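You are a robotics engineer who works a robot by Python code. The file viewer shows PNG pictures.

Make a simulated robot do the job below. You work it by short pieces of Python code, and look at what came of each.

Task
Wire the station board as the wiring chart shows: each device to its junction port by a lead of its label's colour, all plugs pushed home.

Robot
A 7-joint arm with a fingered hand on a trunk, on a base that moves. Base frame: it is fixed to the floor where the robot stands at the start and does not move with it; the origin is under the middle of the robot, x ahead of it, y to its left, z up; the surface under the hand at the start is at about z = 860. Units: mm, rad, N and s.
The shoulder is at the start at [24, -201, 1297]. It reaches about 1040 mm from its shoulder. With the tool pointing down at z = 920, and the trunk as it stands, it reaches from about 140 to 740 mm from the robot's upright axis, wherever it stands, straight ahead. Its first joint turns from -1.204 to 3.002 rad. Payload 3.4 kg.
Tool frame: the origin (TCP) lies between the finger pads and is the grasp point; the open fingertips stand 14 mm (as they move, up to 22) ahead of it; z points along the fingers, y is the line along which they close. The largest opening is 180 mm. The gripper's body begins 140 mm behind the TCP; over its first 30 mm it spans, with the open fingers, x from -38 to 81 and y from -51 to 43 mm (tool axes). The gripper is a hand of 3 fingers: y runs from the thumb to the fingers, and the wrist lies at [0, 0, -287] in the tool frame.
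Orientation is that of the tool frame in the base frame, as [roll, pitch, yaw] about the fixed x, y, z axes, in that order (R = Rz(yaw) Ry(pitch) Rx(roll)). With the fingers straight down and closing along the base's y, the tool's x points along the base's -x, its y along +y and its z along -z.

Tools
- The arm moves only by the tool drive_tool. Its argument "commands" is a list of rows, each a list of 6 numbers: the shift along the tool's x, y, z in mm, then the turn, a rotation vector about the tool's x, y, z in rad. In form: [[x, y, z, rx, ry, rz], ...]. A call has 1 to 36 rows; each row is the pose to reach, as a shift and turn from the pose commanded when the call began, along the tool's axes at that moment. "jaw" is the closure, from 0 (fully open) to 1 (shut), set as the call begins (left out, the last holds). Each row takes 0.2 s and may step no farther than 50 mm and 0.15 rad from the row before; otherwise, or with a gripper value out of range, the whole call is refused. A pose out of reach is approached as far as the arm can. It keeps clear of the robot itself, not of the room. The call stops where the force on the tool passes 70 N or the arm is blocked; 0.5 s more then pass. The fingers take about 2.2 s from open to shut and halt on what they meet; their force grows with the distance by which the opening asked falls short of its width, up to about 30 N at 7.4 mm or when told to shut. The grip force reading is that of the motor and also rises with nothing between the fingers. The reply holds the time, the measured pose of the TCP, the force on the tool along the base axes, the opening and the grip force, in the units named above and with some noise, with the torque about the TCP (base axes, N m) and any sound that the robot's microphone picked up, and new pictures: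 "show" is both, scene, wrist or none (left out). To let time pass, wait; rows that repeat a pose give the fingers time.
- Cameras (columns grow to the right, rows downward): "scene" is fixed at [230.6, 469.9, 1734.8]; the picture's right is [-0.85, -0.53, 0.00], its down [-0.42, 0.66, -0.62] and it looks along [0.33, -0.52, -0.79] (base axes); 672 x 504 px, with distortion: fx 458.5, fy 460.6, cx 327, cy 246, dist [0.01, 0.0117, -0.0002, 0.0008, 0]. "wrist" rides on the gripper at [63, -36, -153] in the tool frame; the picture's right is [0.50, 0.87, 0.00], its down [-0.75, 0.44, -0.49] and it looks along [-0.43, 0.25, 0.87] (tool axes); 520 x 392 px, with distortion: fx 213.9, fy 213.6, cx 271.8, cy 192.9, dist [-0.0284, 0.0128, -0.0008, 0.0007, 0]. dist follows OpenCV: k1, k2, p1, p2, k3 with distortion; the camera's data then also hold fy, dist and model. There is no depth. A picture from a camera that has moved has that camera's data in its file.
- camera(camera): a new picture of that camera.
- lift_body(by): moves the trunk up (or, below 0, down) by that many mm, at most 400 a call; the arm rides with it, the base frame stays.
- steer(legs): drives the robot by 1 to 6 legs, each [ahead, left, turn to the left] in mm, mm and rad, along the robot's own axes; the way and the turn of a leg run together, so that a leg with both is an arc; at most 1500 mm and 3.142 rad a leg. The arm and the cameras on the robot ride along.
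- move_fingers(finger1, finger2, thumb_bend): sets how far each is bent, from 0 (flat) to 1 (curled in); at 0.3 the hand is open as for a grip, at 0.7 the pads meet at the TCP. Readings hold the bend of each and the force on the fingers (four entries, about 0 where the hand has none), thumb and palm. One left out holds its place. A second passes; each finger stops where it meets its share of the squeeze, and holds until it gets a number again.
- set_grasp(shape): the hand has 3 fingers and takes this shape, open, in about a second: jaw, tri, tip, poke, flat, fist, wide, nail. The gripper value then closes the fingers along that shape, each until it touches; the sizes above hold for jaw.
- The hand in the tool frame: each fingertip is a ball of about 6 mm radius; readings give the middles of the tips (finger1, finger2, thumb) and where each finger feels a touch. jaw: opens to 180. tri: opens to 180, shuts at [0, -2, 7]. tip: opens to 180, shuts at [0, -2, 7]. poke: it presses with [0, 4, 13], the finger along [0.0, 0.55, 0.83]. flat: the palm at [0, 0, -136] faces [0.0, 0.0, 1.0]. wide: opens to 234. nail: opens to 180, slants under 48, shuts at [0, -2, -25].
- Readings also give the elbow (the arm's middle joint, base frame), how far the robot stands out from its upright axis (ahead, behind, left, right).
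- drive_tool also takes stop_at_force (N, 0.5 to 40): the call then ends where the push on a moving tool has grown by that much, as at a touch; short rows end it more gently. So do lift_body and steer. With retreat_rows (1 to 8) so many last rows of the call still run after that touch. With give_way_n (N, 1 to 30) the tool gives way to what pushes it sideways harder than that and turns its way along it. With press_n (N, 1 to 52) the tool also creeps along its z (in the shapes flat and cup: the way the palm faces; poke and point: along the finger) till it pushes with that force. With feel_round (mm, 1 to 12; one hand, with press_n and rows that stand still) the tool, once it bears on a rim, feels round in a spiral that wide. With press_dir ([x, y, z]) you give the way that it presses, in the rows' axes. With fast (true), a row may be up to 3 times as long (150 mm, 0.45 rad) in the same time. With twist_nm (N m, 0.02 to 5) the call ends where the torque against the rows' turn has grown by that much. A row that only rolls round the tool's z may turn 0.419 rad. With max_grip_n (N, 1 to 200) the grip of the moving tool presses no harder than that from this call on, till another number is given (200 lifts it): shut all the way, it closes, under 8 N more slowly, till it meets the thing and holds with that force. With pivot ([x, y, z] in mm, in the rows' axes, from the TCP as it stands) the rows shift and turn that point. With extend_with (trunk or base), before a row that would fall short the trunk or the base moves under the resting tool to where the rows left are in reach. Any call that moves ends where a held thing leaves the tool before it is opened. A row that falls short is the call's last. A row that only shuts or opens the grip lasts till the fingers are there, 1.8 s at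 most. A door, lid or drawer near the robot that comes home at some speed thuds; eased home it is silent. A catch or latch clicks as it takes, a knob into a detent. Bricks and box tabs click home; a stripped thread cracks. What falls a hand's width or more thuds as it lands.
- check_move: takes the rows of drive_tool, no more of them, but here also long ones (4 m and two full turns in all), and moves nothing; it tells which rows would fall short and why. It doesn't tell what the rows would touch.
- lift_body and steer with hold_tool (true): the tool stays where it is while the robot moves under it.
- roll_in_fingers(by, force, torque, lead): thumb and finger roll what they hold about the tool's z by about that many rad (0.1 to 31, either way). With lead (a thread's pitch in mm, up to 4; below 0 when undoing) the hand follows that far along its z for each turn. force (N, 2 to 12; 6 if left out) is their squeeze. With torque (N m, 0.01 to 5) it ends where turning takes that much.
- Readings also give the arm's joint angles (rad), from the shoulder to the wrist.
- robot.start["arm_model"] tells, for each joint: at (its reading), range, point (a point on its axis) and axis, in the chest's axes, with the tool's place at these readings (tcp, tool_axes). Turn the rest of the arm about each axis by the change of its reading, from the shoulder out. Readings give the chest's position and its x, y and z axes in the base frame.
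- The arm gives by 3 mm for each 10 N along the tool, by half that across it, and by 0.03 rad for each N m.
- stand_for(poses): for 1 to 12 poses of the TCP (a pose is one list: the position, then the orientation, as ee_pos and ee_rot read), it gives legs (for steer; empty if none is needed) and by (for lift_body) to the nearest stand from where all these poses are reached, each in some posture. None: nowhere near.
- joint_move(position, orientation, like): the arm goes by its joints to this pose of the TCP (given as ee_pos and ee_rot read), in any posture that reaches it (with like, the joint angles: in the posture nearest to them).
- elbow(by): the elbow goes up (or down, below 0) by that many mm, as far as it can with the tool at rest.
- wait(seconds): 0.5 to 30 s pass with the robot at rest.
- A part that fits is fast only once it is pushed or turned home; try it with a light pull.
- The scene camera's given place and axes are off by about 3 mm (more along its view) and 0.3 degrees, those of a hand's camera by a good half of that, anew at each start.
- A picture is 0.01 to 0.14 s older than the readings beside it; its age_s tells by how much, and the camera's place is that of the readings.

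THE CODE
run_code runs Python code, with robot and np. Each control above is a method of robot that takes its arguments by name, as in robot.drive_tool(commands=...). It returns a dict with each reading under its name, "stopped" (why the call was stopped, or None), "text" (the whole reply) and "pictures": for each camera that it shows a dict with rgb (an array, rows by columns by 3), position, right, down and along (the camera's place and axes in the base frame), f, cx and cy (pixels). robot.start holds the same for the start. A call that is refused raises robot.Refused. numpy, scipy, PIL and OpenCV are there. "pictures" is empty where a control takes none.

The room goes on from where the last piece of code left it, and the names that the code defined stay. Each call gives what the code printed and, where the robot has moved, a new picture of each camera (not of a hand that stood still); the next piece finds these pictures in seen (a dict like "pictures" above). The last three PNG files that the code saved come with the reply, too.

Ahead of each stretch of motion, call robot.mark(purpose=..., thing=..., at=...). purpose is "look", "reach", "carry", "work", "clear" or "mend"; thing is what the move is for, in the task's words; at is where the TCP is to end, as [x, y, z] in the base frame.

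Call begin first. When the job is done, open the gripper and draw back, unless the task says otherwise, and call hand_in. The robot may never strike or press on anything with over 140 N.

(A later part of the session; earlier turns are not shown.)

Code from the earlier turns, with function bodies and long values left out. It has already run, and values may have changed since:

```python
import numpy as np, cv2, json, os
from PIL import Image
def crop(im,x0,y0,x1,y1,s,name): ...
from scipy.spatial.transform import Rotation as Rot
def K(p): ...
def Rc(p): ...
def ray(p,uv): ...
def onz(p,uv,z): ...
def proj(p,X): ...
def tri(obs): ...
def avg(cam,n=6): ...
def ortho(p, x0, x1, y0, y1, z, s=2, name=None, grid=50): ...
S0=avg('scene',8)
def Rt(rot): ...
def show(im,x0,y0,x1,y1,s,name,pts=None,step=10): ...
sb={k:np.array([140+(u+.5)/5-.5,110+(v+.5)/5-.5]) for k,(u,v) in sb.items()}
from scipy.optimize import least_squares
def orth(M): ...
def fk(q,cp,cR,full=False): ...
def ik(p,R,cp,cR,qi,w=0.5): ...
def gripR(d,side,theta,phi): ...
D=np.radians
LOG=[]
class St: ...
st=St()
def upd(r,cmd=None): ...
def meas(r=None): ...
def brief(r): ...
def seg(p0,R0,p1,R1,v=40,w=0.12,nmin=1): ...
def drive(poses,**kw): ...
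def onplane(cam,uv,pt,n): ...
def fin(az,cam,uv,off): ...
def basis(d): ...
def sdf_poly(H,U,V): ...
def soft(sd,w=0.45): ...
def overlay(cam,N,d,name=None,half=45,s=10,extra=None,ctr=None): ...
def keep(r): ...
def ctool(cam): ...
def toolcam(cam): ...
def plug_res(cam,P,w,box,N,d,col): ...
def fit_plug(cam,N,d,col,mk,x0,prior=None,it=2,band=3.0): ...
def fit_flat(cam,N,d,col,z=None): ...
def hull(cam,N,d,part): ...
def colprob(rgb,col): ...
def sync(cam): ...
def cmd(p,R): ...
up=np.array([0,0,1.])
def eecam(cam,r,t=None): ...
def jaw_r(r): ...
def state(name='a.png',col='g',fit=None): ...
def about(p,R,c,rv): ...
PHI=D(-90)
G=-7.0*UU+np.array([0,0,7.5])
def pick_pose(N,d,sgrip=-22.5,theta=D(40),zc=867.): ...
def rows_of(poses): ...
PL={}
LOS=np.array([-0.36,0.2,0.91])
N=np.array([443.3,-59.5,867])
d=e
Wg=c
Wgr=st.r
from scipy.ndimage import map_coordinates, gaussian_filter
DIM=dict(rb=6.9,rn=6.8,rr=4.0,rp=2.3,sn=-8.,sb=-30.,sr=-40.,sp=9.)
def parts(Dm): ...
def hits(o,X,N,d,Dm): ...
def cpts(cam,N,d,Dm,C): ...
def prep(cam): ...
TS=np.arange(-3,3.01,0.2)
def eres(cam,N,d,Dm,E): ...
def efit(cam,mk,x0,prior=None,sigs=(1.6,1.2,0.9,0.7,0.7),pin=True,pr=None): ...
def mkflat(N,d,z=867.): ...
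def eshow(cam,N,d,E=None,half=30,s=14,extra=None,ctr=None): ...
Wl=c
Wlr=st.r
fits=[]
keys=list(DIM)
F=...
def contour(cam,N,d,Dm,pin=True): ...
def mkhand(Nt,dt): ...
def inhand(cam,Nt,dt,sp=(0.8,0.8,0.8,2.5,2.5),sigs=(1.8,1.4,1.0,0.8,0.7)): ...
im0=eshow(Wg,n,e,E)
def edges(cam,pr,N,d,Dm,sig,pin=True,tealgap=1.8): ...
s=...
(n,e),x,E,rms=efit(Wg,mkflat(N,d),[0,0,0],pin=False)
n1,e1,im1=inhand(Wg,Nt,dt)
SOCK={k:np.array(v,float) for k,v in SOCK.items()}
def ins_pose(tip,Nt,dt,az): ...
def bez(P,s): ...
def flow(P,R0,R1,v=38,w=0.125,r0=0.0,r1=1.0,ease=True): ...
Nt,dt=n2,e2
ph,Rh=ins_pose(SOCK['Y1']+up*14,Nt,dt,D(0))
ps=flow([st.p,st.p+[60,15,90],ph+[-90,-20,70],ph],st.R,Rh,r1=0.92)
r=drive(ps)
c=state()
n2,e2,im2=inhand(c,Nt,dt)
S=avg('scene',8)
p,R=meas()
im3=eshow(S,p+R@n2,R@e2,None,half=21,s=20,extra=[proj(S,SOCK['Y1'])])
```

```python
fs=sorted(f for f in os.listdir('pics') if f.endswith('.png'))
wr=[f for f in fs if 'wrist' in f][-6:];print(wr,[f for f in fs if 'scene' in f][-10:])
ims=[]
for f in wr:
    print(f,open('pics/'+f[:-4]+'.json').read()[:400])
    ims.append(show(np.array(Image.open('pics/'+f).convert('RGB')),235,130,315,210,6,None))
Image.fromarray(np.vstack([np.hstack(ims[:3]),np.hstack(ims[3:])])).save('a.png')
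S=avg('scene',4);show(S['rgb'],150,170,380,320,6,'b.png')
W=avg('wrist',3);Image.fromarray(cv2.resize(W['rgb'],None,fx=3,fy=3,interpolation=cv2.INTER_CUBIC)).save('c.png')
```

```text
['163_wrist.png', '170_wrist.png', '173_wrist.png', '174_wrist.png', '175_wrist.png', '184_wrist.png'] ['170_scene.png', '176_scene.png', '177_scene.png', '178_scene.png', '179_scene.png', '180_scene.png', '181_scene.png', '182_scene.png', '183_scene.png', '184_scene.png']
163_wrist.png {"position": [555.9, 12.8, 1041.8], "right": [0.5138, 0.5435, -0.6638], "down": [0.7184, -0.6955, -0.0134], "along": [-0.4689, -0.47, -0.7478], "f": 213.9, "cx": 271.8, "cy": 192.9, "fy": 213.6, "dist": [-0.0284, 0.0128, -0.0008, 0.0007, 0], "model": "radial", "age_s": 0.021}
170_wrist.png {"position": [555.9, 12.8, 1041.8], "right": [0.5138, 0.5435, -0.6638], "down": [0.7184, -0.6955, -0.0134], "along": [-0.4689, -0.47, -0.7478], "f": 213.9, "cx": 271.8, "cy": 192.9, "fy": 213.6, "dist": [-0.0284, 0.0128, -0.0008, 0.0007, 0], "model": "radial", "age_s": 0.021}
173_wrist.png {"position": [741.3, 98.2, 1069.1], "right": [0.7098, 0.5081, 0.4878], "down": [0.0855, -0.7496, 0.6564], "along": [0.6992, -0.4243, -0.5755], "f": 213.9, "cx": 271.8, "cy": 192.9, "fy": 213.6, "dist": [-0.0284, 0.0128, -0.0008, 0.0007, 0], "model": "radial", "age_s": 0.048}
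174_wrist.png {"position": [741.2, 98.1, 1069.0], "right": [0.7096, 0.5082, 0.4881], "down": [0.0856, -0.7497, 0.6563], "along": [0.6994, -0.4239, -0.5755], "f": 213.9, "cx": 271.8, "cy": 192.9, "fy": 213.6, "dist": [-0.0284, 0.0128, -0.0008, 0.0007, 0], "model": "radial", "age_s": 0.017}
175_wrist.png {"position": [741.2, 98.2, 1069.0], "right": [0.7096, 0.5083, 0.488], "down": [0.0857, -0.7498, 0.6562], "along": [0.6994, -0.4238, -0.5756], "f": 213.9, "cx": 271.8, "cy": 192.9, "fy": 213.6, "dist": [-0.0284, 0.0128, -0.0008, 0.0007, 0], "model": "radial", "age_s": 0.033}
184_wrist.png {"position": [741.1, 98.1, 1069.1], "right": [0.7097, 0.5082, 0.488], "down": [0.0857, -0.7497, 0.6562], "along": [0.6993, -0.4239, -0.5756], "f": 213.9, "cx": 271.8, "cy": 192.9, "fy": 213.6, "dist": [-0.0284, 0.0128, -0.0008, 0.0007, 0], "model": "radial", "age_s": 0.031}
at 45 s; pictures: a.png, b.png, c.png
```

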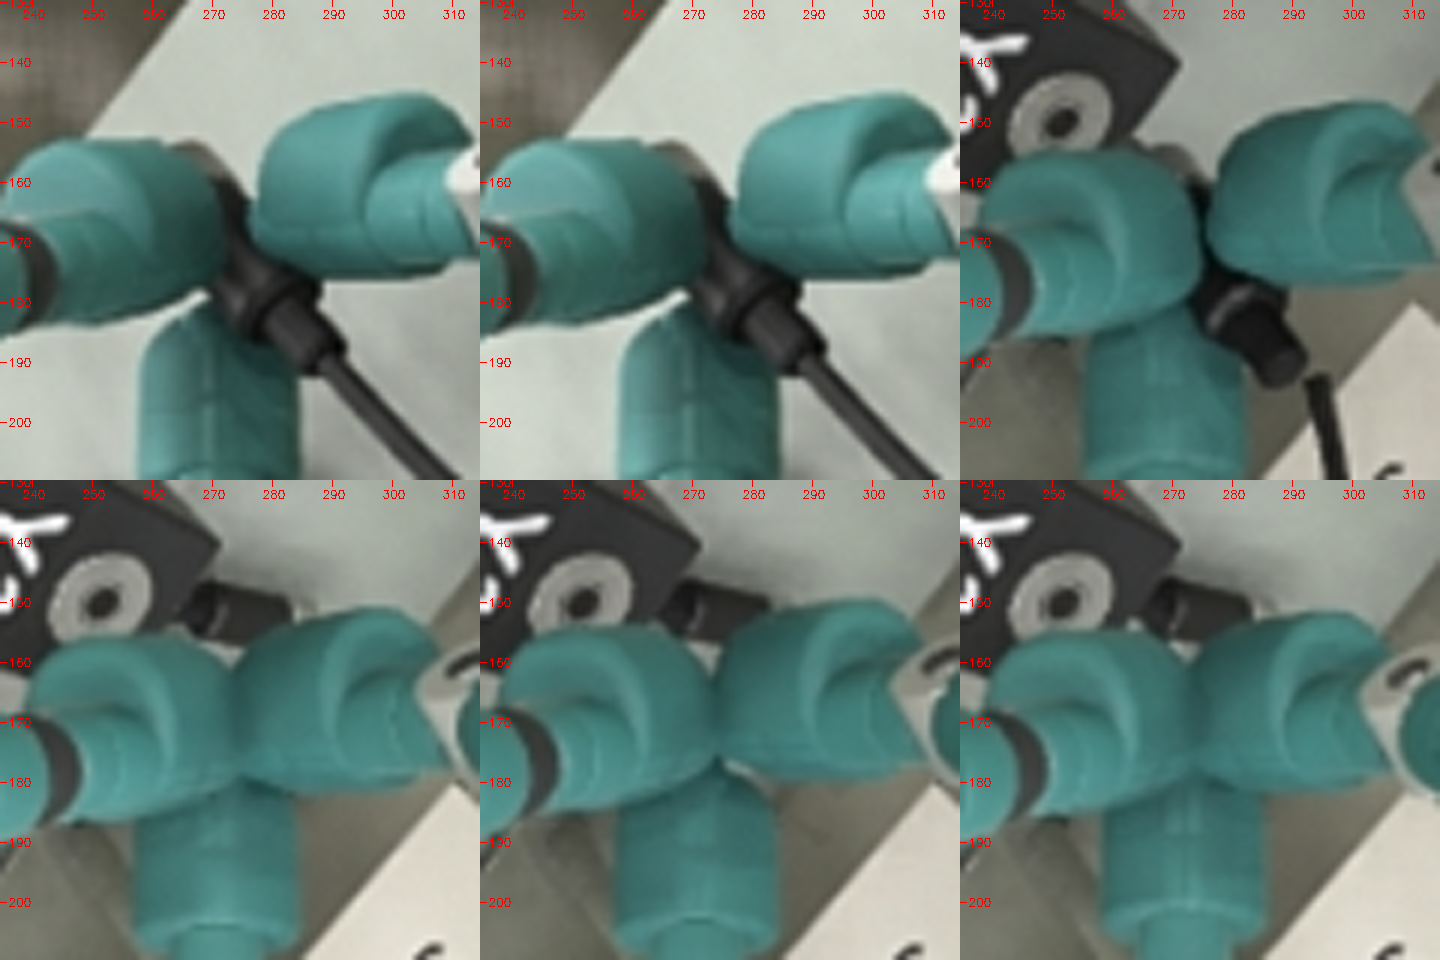

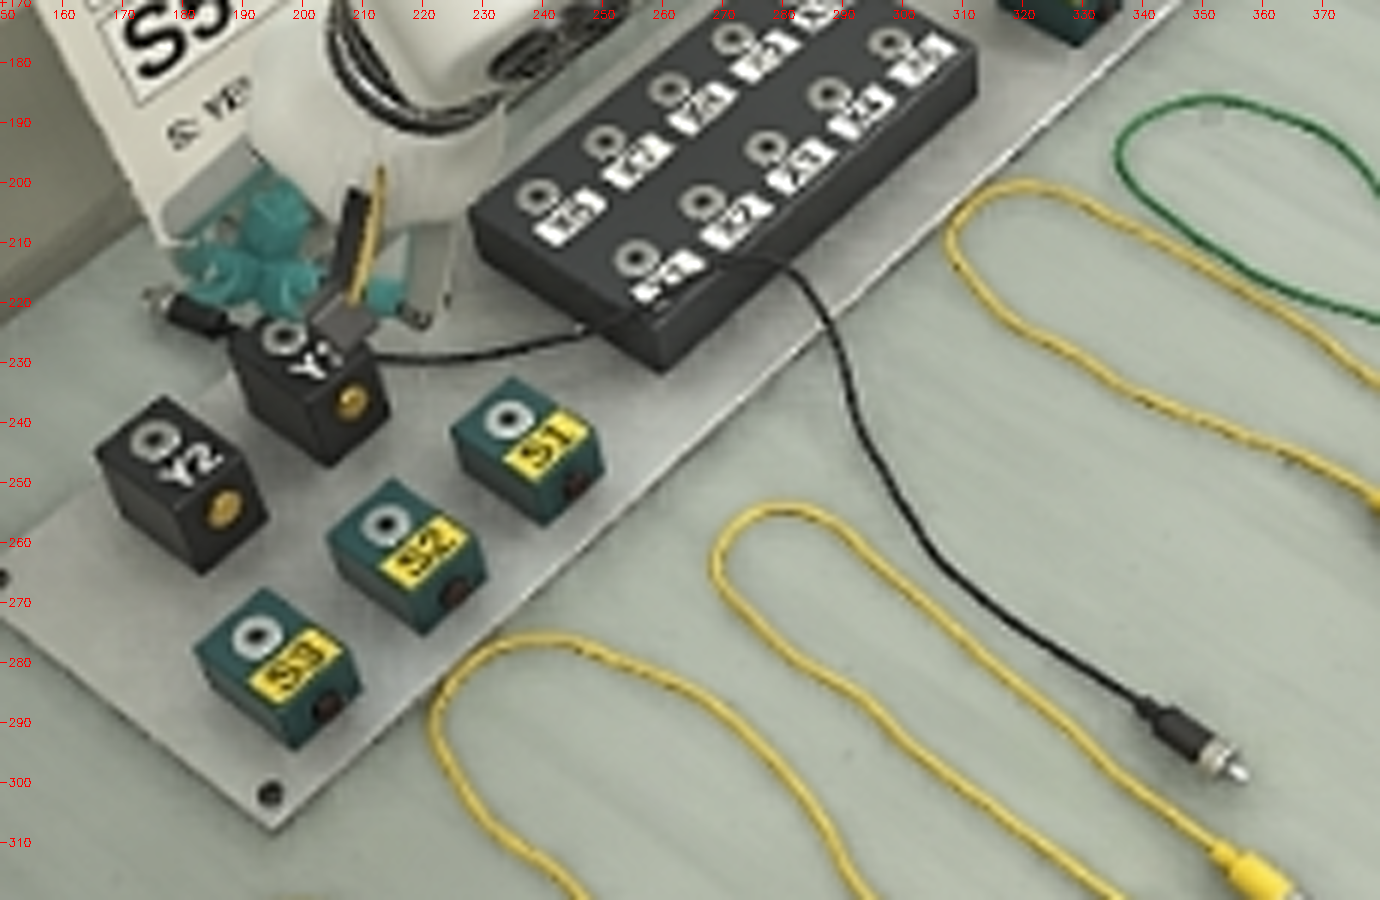

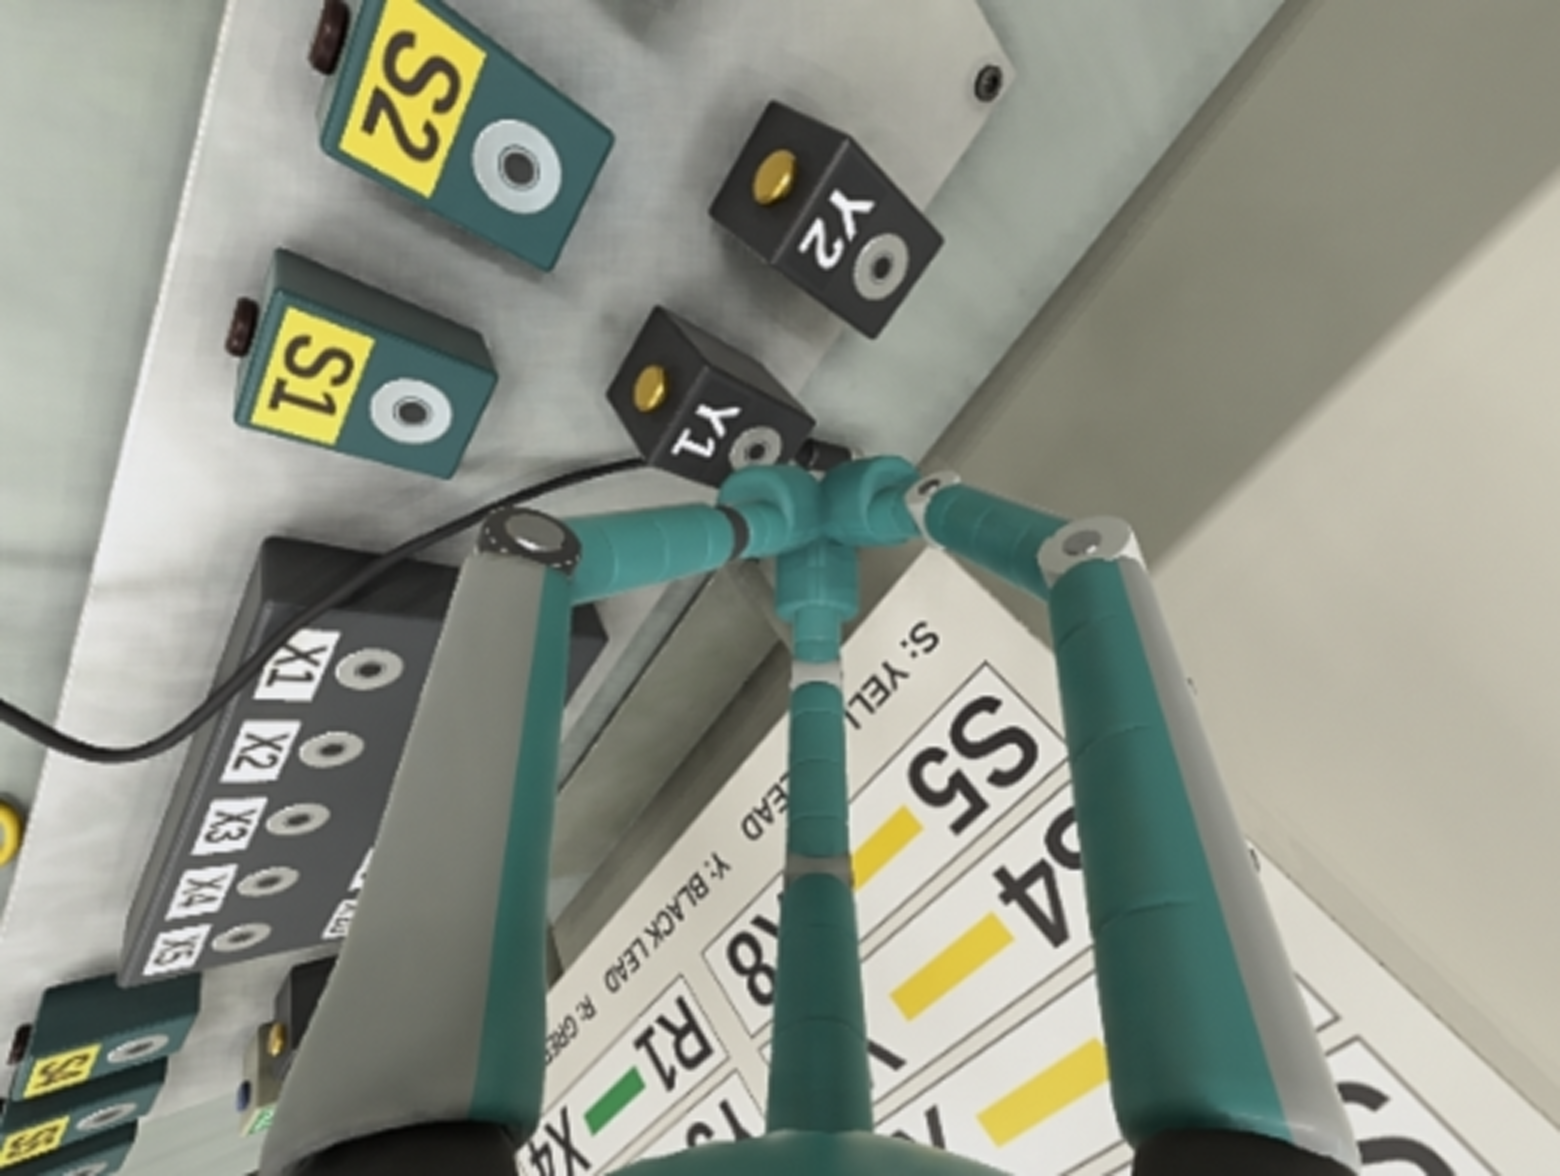

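```python
im=np.array(Image.open('pics/173_wrist.png').convert('RGB'))
Image.fromarray(cv2.resize(im,None,fx=3,fy=3,interpolation=cv2.INTER_CUBIC)).save('a.png')
cam=dict(Wl);cam['rgb']=im
n_,e_,im2=inhand(cam,Nt,dt);Image.fromarray(im2).save('b.png')
print(LOG[-1]['text'])
```

```text
in hand: N [ 0.8  -5.76 29.04] d [ 0.05 -0.53  0.85] theta 31.9 side 3.1 tip [  1.29 -10.51  36.67] x [-0.17  1.27 -0.78  1.46  1.38] rms 0.21 n=34
time: 40.7
ee_pos: [860.4, 37.0, 961.8]
ee_rot: [2.542, 0.007, 1.577]
force: [-0.2, 0.1, 0.8]
moment: [-0.03, 0.01, -0.01]
opening: 9.2
grip_force: 8.0
shape: jaw
bend: [0.68, 0.68, 0.69]
finger forces: [7.3, 6.9, 0.1, 0.1, 4.8, 0.1]
fingertips: [[10.3, 5.0, 7.0], [-11.2, 3.6, 7.4], [-0.7, -5.7, 5.4]]
touch: [[6.7, 5.2, 6.9], [-7.1, 3.6, 7.2], [-0.3, -2.8, 7.8]]
joint angles: [1.637, 0.386, -1.805, 1.447, -2.079, 1.112, -1.906]
elbow: [545.5, -269.1, 1308.1]
joints allow a turn about the tool's z of: [5.585, -1.222]
trunk travel left (down, up): [-403.0, 139.0]
robot x, y, heading: [153.7, 51.2, 0.001]
stands out: [727.0, 279.0, 258.0, 399.0]
chest position: [160.9, 45.6, 1296.2]
chest axes: [[0.9998, 0.0, -0.0179], [0.0001, 1.0, 0.0028], [0.0179, -0.0028, 0.9998]]
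at 45 s; pictures: a.png, b.png
```

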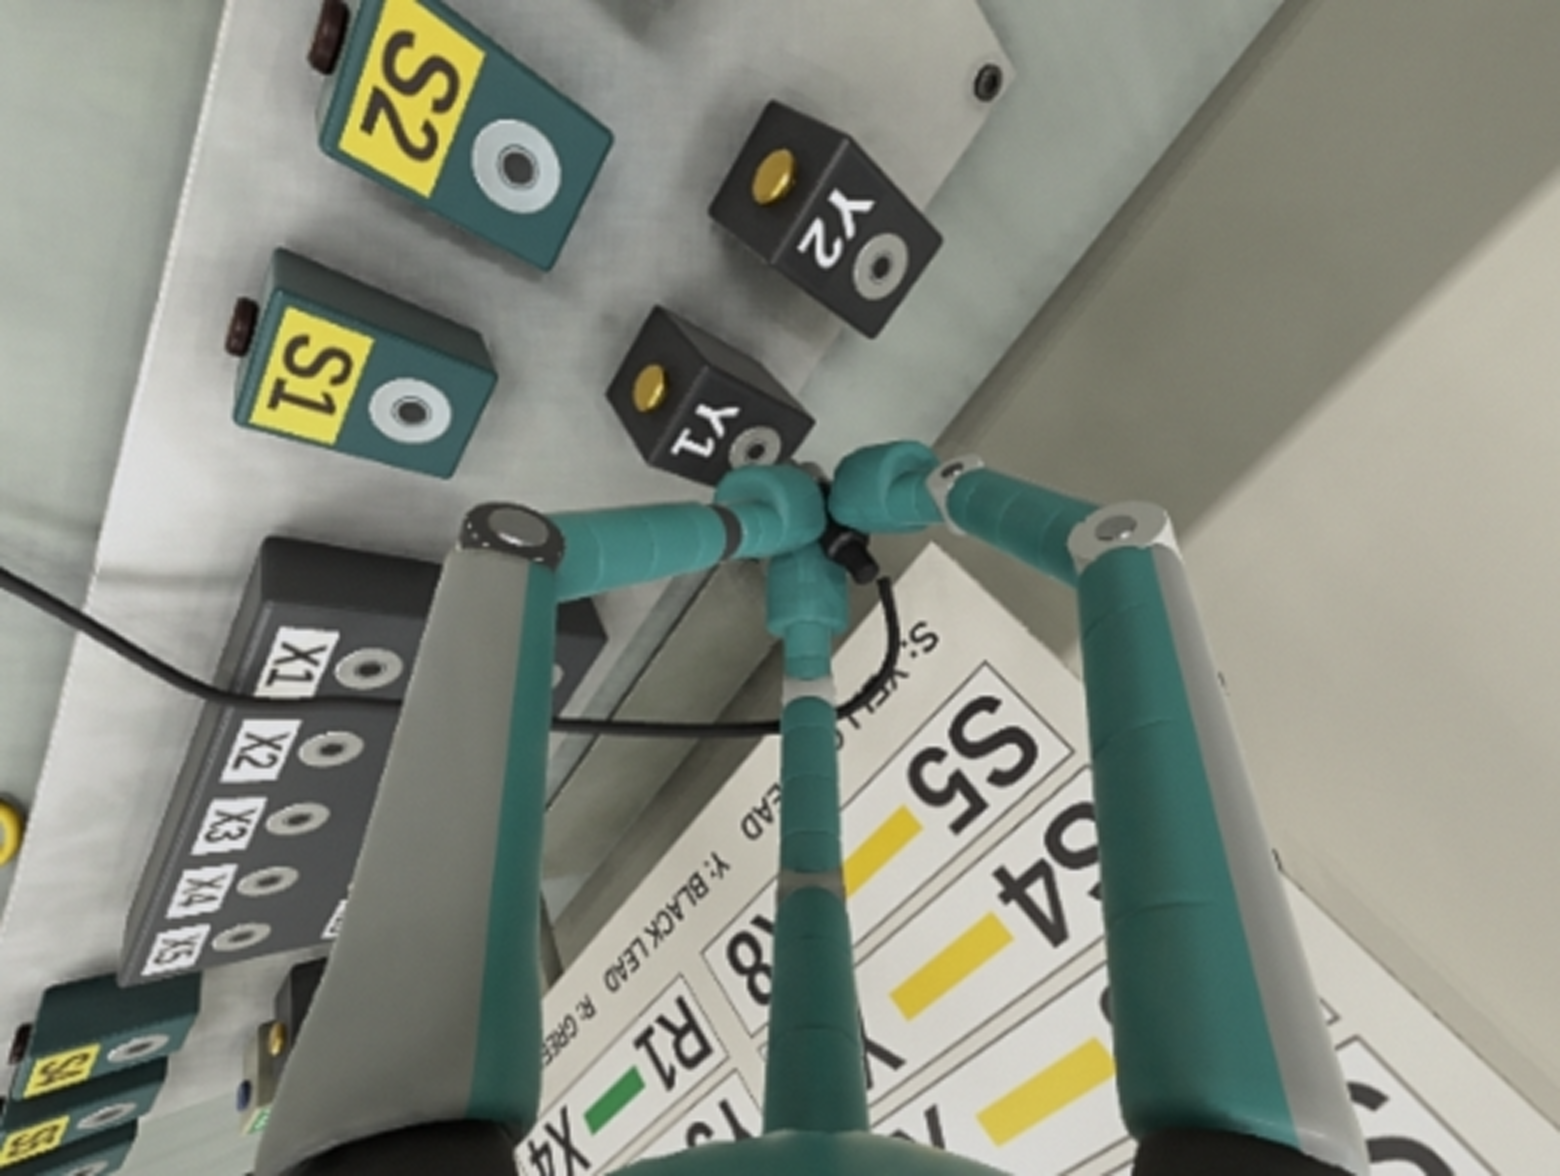

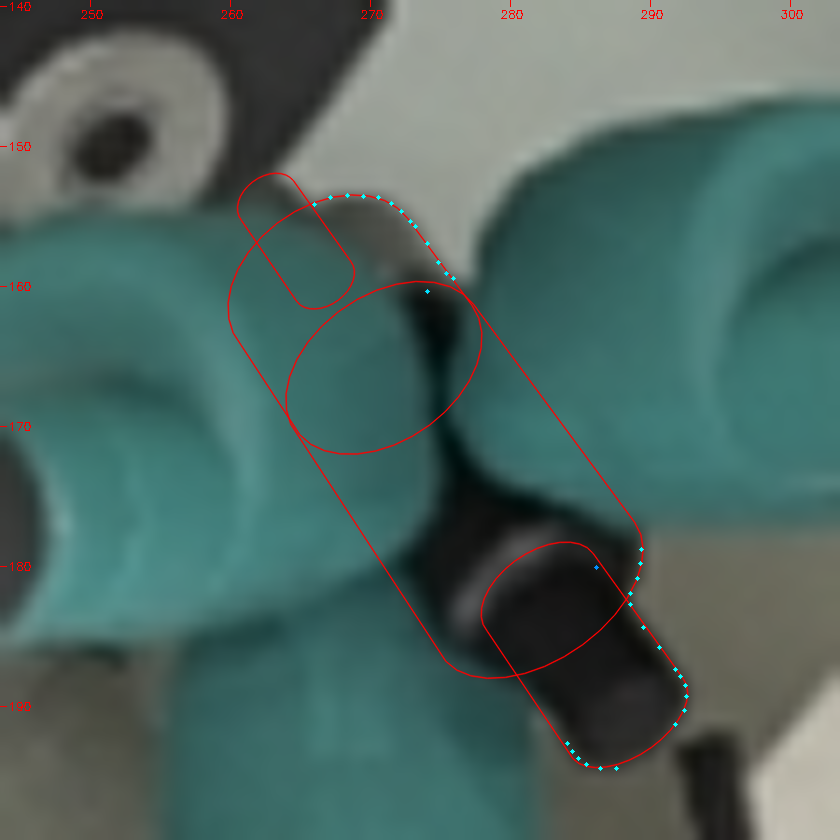

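```python
a=onz(S,(174.5,218),867);b=onz(S,(186.5,224),867);print(a,b)
e=(a-b);e/=np.linalg.norm(e)
(n,e),x,E,rms=efit(S,mkflat(a-e*4,e,868),[0,0,0]);print('fallen',n,e,rms);Nf,df=n,e
im1=eshow(S,n,e,E,half=21,s=16)
a=onz(S,(356.5,298.5),868);b=onz(S,(341,287.5),868);e=(a-b);e/=np.linalg.norm(e)
(n,e),x,E,rms=efit(S,mkflat(a-e*8,e,868),[0,0,0]);print('near',n,e,rms);Nn,dn=n,e
im2=eshow(S,n,e,E,half=21,s=16)
Image.fromarray(np.hstack([im1,im2])).save('a.png')
Wc=eecam(W,st.r)
print('Y1 top corners',onz(Wc,[(271.5,140.5),(235,121.5),(216,155)],911),'Y2',onz(Wc,[(314.3,80),(291.5,112),(282,46),(257,87.5)],911))
for k,uv in(('Y1',(251.4,150.1)),('Y2',(293.3,88.4)),('S1',(136.7,137)),('S2',(172,55.1)),('X1',(123,222.7)),('X2',(110.3,249.7)),('X3',(99,273))):
    print(k,tri([(S0,sb[k]),(Wc,uv)]),onz(Wc,uv,SOCK[k][2]))
print('chart BL',tri([(S0,(100+371/5-.4,1030/5-.4)),(Wc,(310.2,180.5))]))
ortho(S,380,1020,-350,250,866,2,'b.png')
```

```text
[968.68  23.13 867.  ] [929.26  21.79 867.  ]
fallen [960.5  25.1 868. ] [1.   0.08 0.  ] 0.2252497501789456
near [467.4  -17.63 868.  ] [-0.99  0.13  0.  ] 0.2568008017075531
Y1 top corners [[886.78  48.08 911.  ]
 [840.62  52.94 911.  ]
 [838.25  18.37 911.  ]] Y2 [[893.54 113.46 911.  ]
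 [889.99  80.59 911.  ]
 [847.82 117.88 911.  ]
 [844.8   84.57 911.  ]]
Y1 (array([884.58,  24.77, 892.64]), [array([-0.16, -0.29]), array([-0.51, -0.54])]) [870.39  32.42 911.3 ]
Y2 (array([879.79,  98.4 , 907.18]), [array([-0.19, -0.24]), array([-0.6 , -0.53])]) [877.16  98.36 911.3 ]
S1 (array([779.9 ,   9.42, 892.3 ]), [array([ 0.22, -0.35]), array([ 0.26, -1.23])]) [779.06  10.57 896.6 ]
S2 (array([787.53,  74.86, 891.33]), [array([ 0.28, -0.07]), array([ 0.84, -0.44])]) [785.83  75.13 896.6 ]
X1 (array([784.87, -79.57, 900.04]), [array([-0.1, -0.5]), array([-0.75, -1.09])]) [786.18 -82.99 898.3 ]
X2 (array([ 780.31, -117.77,  902.1 ]), [array([-0.12, -0.38]), array([-0.66, -0.73])]) [ 781.9  -124.09  898.3 ]
X3 (array([ 775.88, -157.22,  902.19]), [array([-0.13, -0.35]), array([-0.66, -0.6 ])]) [ 777.39 -164.65  898.3 ]
chart BL (array([930.17,  34.77, 946.87]), [array([ 0.36, -0.62]), array([ 0.37, -1.52])])
at 45 s; pictures: a.png, b.png
```

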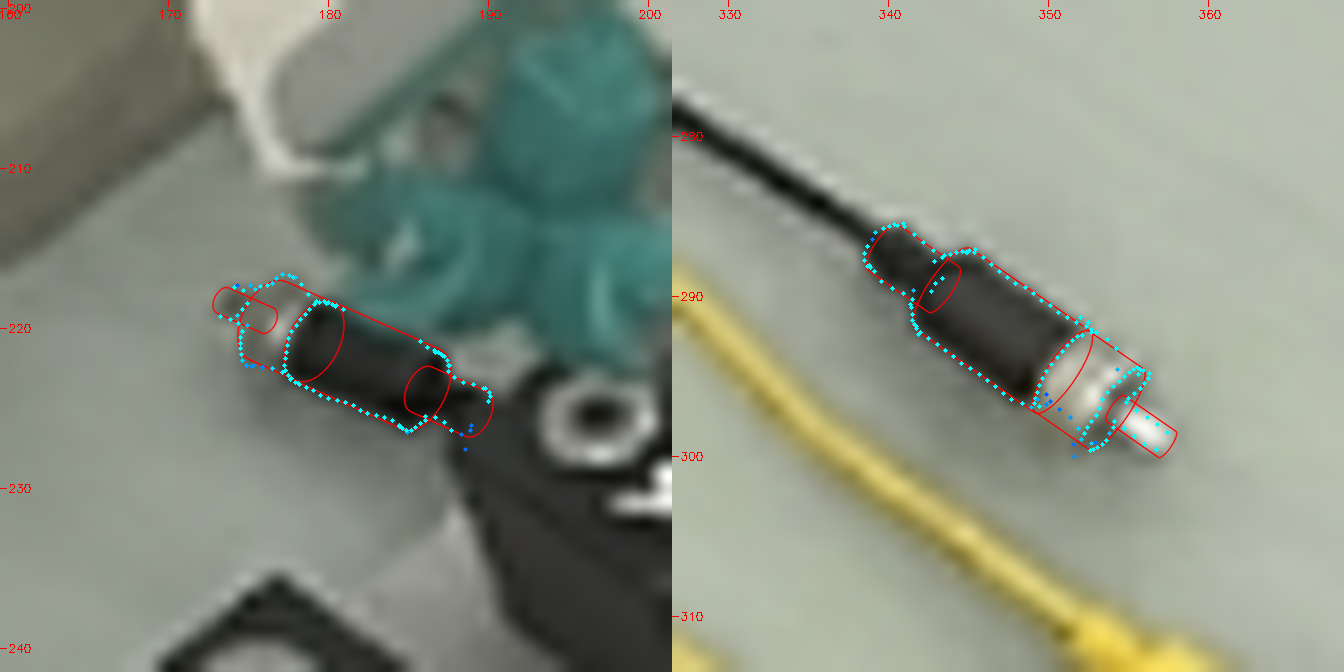

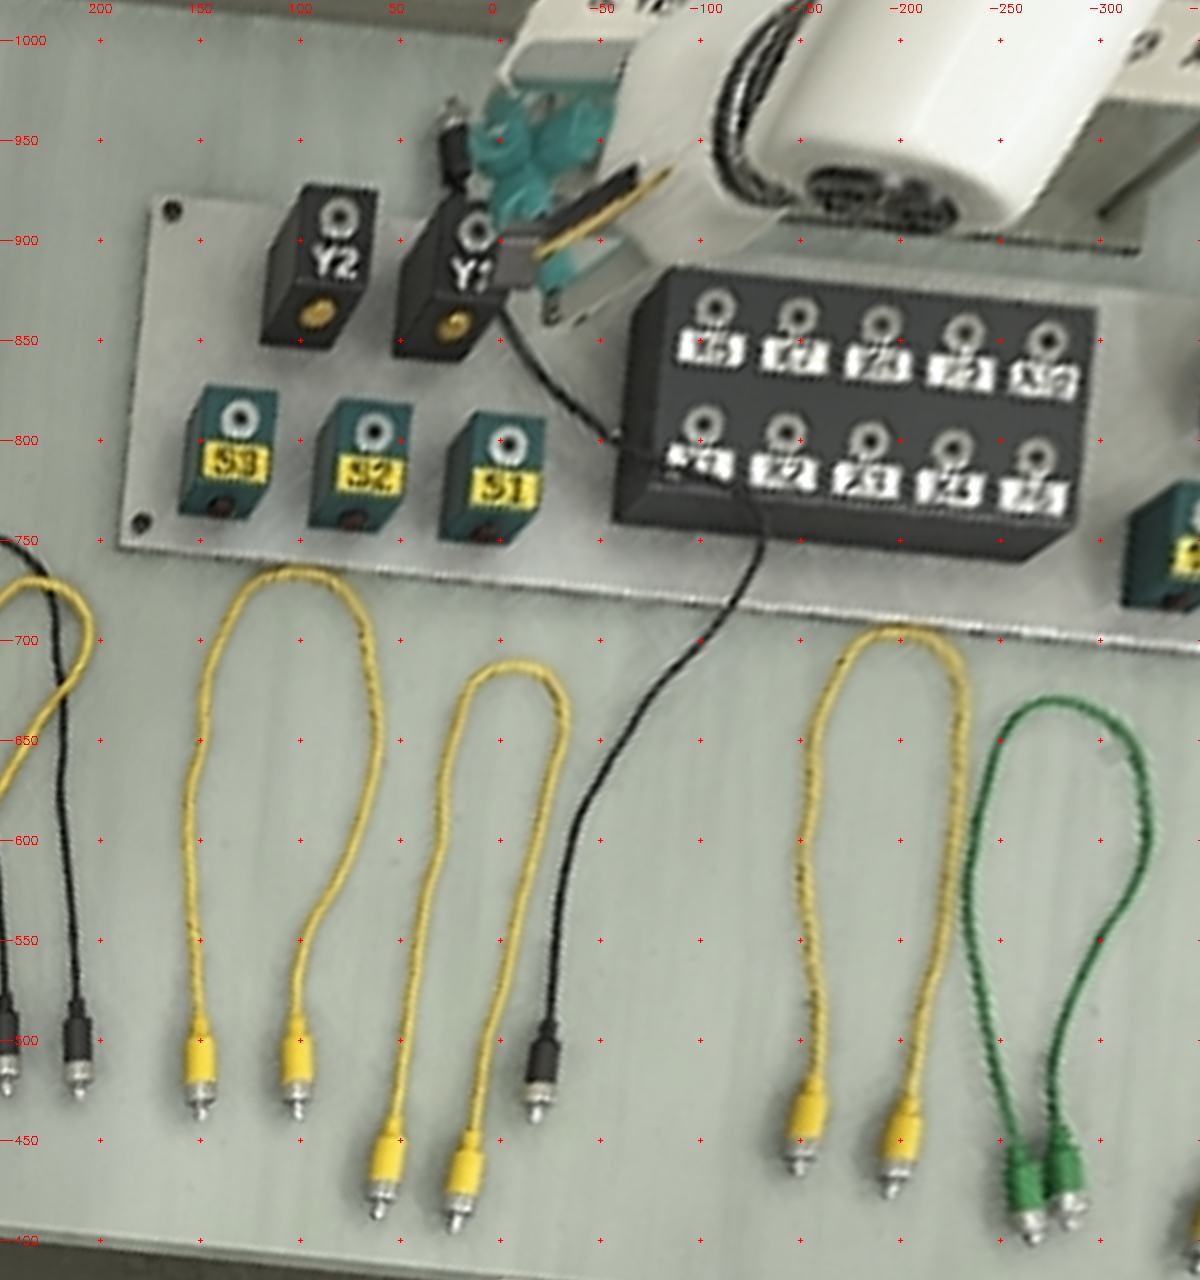

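```python
def pick_pose(N,d,sgrip=-23.5,theta=D(37),zc=865.5):
    d=np.array([d[0],d[1],0.]);d/=np.linalg.norm(d)
    R=gripR(d,up,theta,PHI);C=N+d*sgrip;C[2]=zc
    return C-R@G,R
def snap(n=2,cam='wrist'):
    W=avg(cam,n);return eecam(W,st.r) if cam=='wrist' else W
st.p,st.R=meas()
N,d,col=PL['L6b']
pp,Rp=pick_pose(N,d)
pre=pp-Rp@LOS*30+up*4
ps=flow([st.p,st.p+[-70,-20,60],pre+[90,30,90],pre],st.R,Rp,v=44,w=0.135)
t=robot.check_move(commands=rows_of(ps+[(pp,Rp)]))['text'];print(len(ps),t)
if 'every row is in reach' in t:
    robot.mark(purpose='reach',thing='yellow lead for S4-X1, first plug',at=[float(v) for v in pp])
    r=drive(ps,jaw=jaw_r(17));brief(r)
    c=snap()
    n,e,_=fit_flat(c,N,d,col);(n,e),x,E,rms=efit(c,mkflat(n,e),[0,0,0]);print(n,e,rms)
    Image.fromarray(eshow(c,n,e,E)).save('a.png')
```

```text
13 every row is in reach
fingertips at the last pose, as now bent (base frame): [[454.0, -197.0, 866.0], [452.0, -206.0, 867.0], [450.0, -200.0, 872.0]]
t 47.9 stop None pos [479.2, -193.7, 897.3] rot [-2.214, -0.007, 1.38] F [0.5, 0.0, -0.5] M [-0.05, 0.02, 0.02] open 21.0 gf 0.0 
   ff [0.1, 0.1, 0.0, 0.0, 0.1, 0.0] tips [[15.4, 9.2, 7.5], [-14.8, 9.2, 6.5], [0.3, -17.4, 8.6]] bend [0.65, 0.65, 0.66] q [1.325, 0.869, -1.864, 1.379, -1.066, 1.784, -2.491]
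   extra {"joints allow a turn about the tool's z of": [5.585, -0.524]}
[ 431.04 -195.08  867.  ] [-0.98  0.22  0.  ] 0.29596109301927775
at 49 s; pictures: scene, wrist, a.png
```

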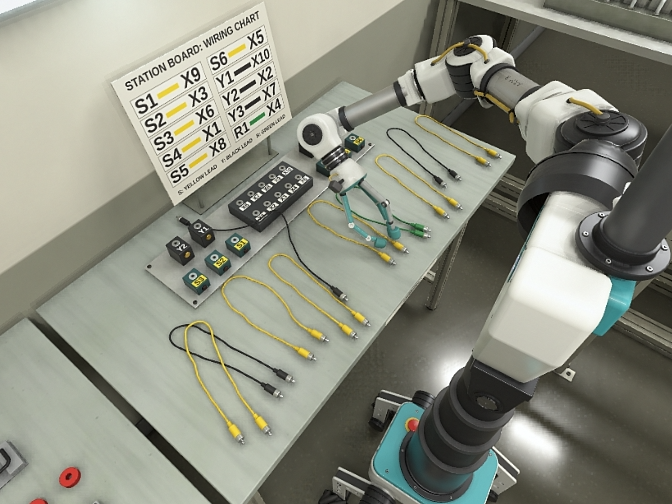

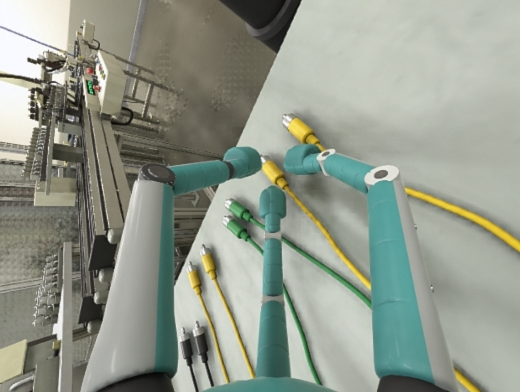

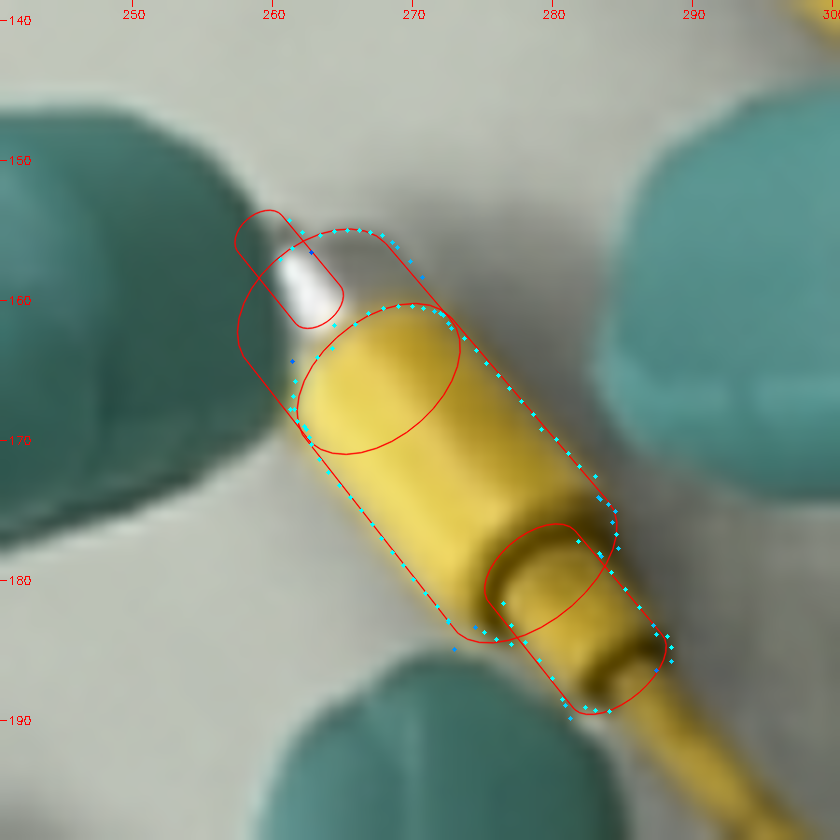

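```python
def descend(N,d,**kw):
    st.p,st.R=meas()
    pp,Rp=pick_pose(N,d,**kw)
    r=drive([(pp+up*16+(st.p-pp)*[.3,.3,0],Rp),(pp+up*8,Rp),(pp+up*3,Rp),(pp,Rp)]);brief(r)
    p,R=meas();print('tips in plug frame',((np.array(r['fingertips'])@R.T+p-N)@np.array([d,np.cross(d,up),up]).T).round(1).tolist())
N,d=n,e
descend(N,d)
r=keep(robot.move_fingers(finger1=0.70,finger2=0.70));brief(r)
p,R=meas();print('tips in plug frame',((np.array(r['fingertips'])@R.T+p-N)@np.array([d,np.cross(d,up),up]).T).round(1).tolist())
c=snap(1)
Nt,dt,im=inhand(c,R.T@(N-p),R.T@d,sp=(1.5,1,1,2.5,2.5));Image.fromarray(im).save('a.png')
```

```text
t 52.5 stop None pos [453.7, -201.0, 877.5] rot [-2.221, 0.003, 1.357] F [0.6, -0.7, 2.3] M [0.0, 0.0, 0.0] open 21.0 gf 0.1 
   ff [0.9, 0.7, 0.0, 0.0, 0.1, 0.0] tips [[14.6, 7.8, 6.4], [-14.7, 8.5, 6.7], [0.3, -17.4, 8.6]] bend [0.66, 0.65, 0.66] q [1.285, 0.92, -1.868, 1.436, -1.094, 1.728, -2.471]
   extra {'touch': [[13.3, 11.2, 13.7], [-12.9, 11.3, 14.1], None], "joints allow a turn about the tool's z of": [5.585, -0.524]}
tips in plug frame [[-23.0, 13.7, 0.4], [-23.3, -15.6, -0.3], [-6.0, -0.6, 19.1]]
t 53.5 stop None pos [454.1, -201.0, 877.1] rot [-2.221, 0.003, 1.357] F [0.3, -1.1, -0.2] M [0.07, -0.01, -0.01] open 11.5 gf 0.7 
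   ff [1.0, 0.9, 0.0, 0.0, 0.0, 0.0] tips [[11.6, 6.8, 8.4], [-12.0, 7.0, 7.4], [0.3, -17.4, 8.6]] bend [0.67, 0.66, 0.66] q [1.285, 0.918, -1.868, 1.435, -1.094, 1.73, -2.473]
   extra {'mean force': [0.12, 0.09, 0.88], 'touch': [[8.0, 7.4, 9.6], [-8.7, 7.1, 10.0], None]}
tips in plug frame [[-21.2, 10.7, -0.4], [-22.2, -12.9, 0.1], [-6.4, -0.5, 18.7]]
in hand: N [ 0.23 -7.58 24.05] d [-0.01 -0.59  0.81] theta 36.3 side -0.5 tip [  0.16 -12.9   31.3 ] x [-0.45 -1.93 -0.06 -0.33  0.49] rms 0.27 n=92
at 54 s; pictures: scene, wrist, a.png
```

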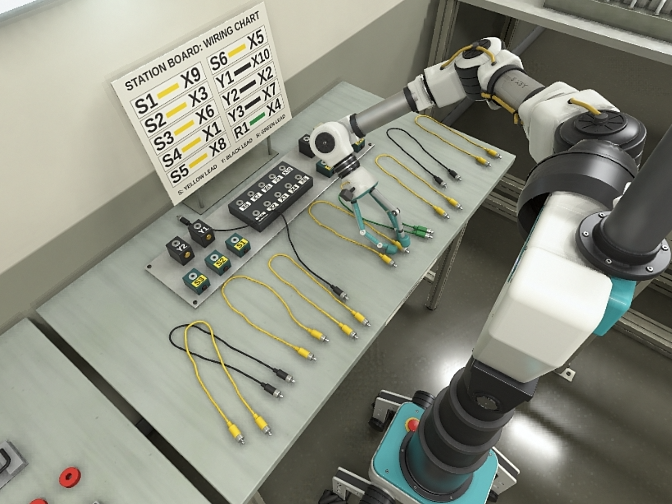

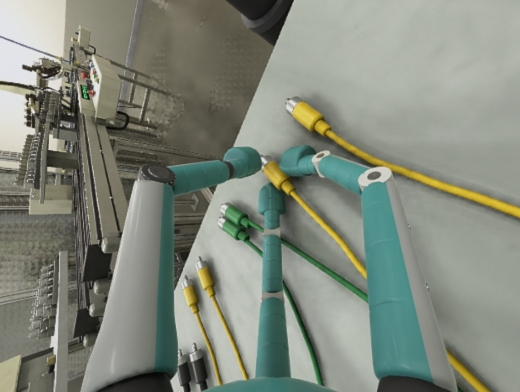

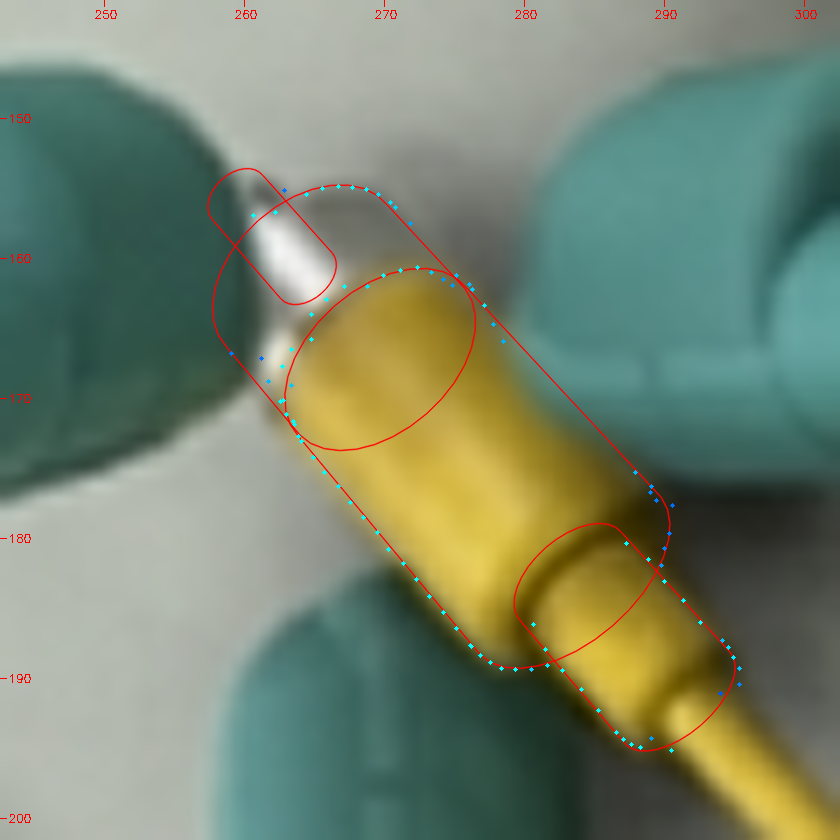

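```python
def rel():
    p,R=meas();print('tips in plug frame',((np.array(st.r['fingertips'])@R.T+p-N)@np.array([d,np.cross(d,up),up]).T).round(1).tolist())
r=keep(robot.move_fingers(finger1=0.70,finger2=0.70));brief(r);rel()
c=snap(1)
Nt,dt,im=inhand(c,Nt,dt,sp=(1.5,1,1,2.5,2.5));Image.fromarray(im).save('a.png')
```

```text
t 57.4 stop None pos [455.8, -201.6, 876.3] rot [-2.224, 0.006, 1.357] F [1.1, -0.3, 0.6] M [-0.04, 0.04, -0.01] open 10.8 gf 4.3 
   ff [4.4, 4.6, 0.0, 0.0, 0.0, 0.0] tips [[11.6, 6.5, 8.7], [-11.2, 5.8, 9.7], [0.3, -17.4, 8.6]] bend [0.67, 0.67, 0.66] q [1.286, 0.918, -1.868, 1.433, -1.094, 1.73, -2.473]
   extra {'mean force': [0.23, -0.12, 1.1], 'touch': [[7.3, 5.8, 10.2], [-8.2, 6.4, 10.8], None]}
tips in plug frame [[-22.6, 10.5, -1.2], [-21.4, -12.3, -1.1], [-8.2, -0.7, 17.9]]
in hand: N [ 0.71 -8.07 24.71] d [ 0.   -0.57  0.82] theta 34.8 side 0.0 tip [  0.72 -13.21  32.1 ] x [ 0.3  -0.57  0.83  0.26  0.77] rms 0.23 n=86
at 58 s; pictures: scene, wrist, a.png
```

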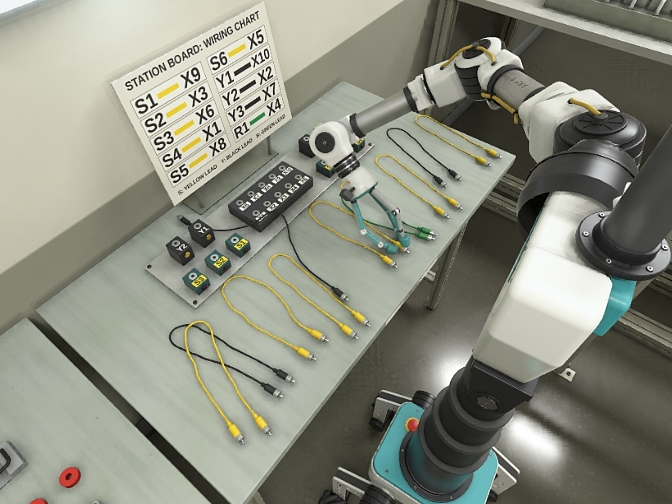

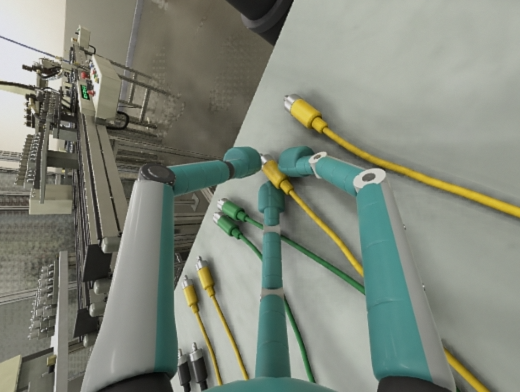

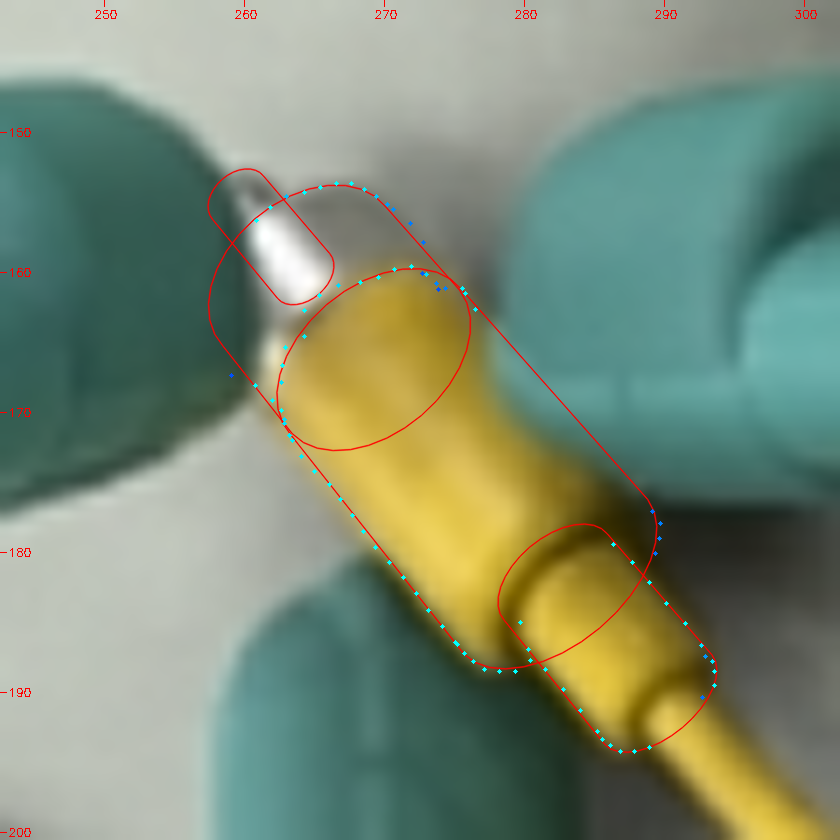

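```python
robot.mark(purpose='carry',thing='yellow lead plug to S4',at=[735,-328,925])
r=drive([(st.p+up*h,st.R) for h in(4,12,24,40)],show='wrist');brief(r)
c=eecam(r['pictures']['wrist'],r)
n1,e1,im=inhand(c,Nt,dt,sp=(1.,1,1,4,4));Image.fromarray(im).save('a.png')
```

```text
t 59.4 stop None pos [454.3, -201.6, 916.9] rot [-2.224, 0.002, 1.355] F [-0.2, 0.1, -1.1] M [0.01, -0.03, 0.04] open 10.9 gf 4.4 
   ff [4.1, 4.0, 0.0, 0.0, 0.1, 0.0] tips [[11.6, 6.5, 8.7], [-11.1, 5.4, 10.6], [0.3, -17.4, 8.6]] bend [0.67, 0.67, 0.66] q [1.333, 0.96, -1.836, 1.508, -1.075, 1.778, -2.416]
   extra {'touch': [[6.7, 5.8, 10.3], [-7.1, 6.5, 8.8], None], "joints allow a turn about the tool's z of": [5.585, -0.524]}
in hand: N [ 0.82 -7.81 24.63] d [-0.01 -0.56  0.83] theta 33.8 side -0.3 tip [  0.77 -12.82  32.1 ] x [ 0.24 -0.22 -0.21 -0.19  0.53] rms 0.30 n=90
at 60 s; pictures: scene, wrist, a.png
```

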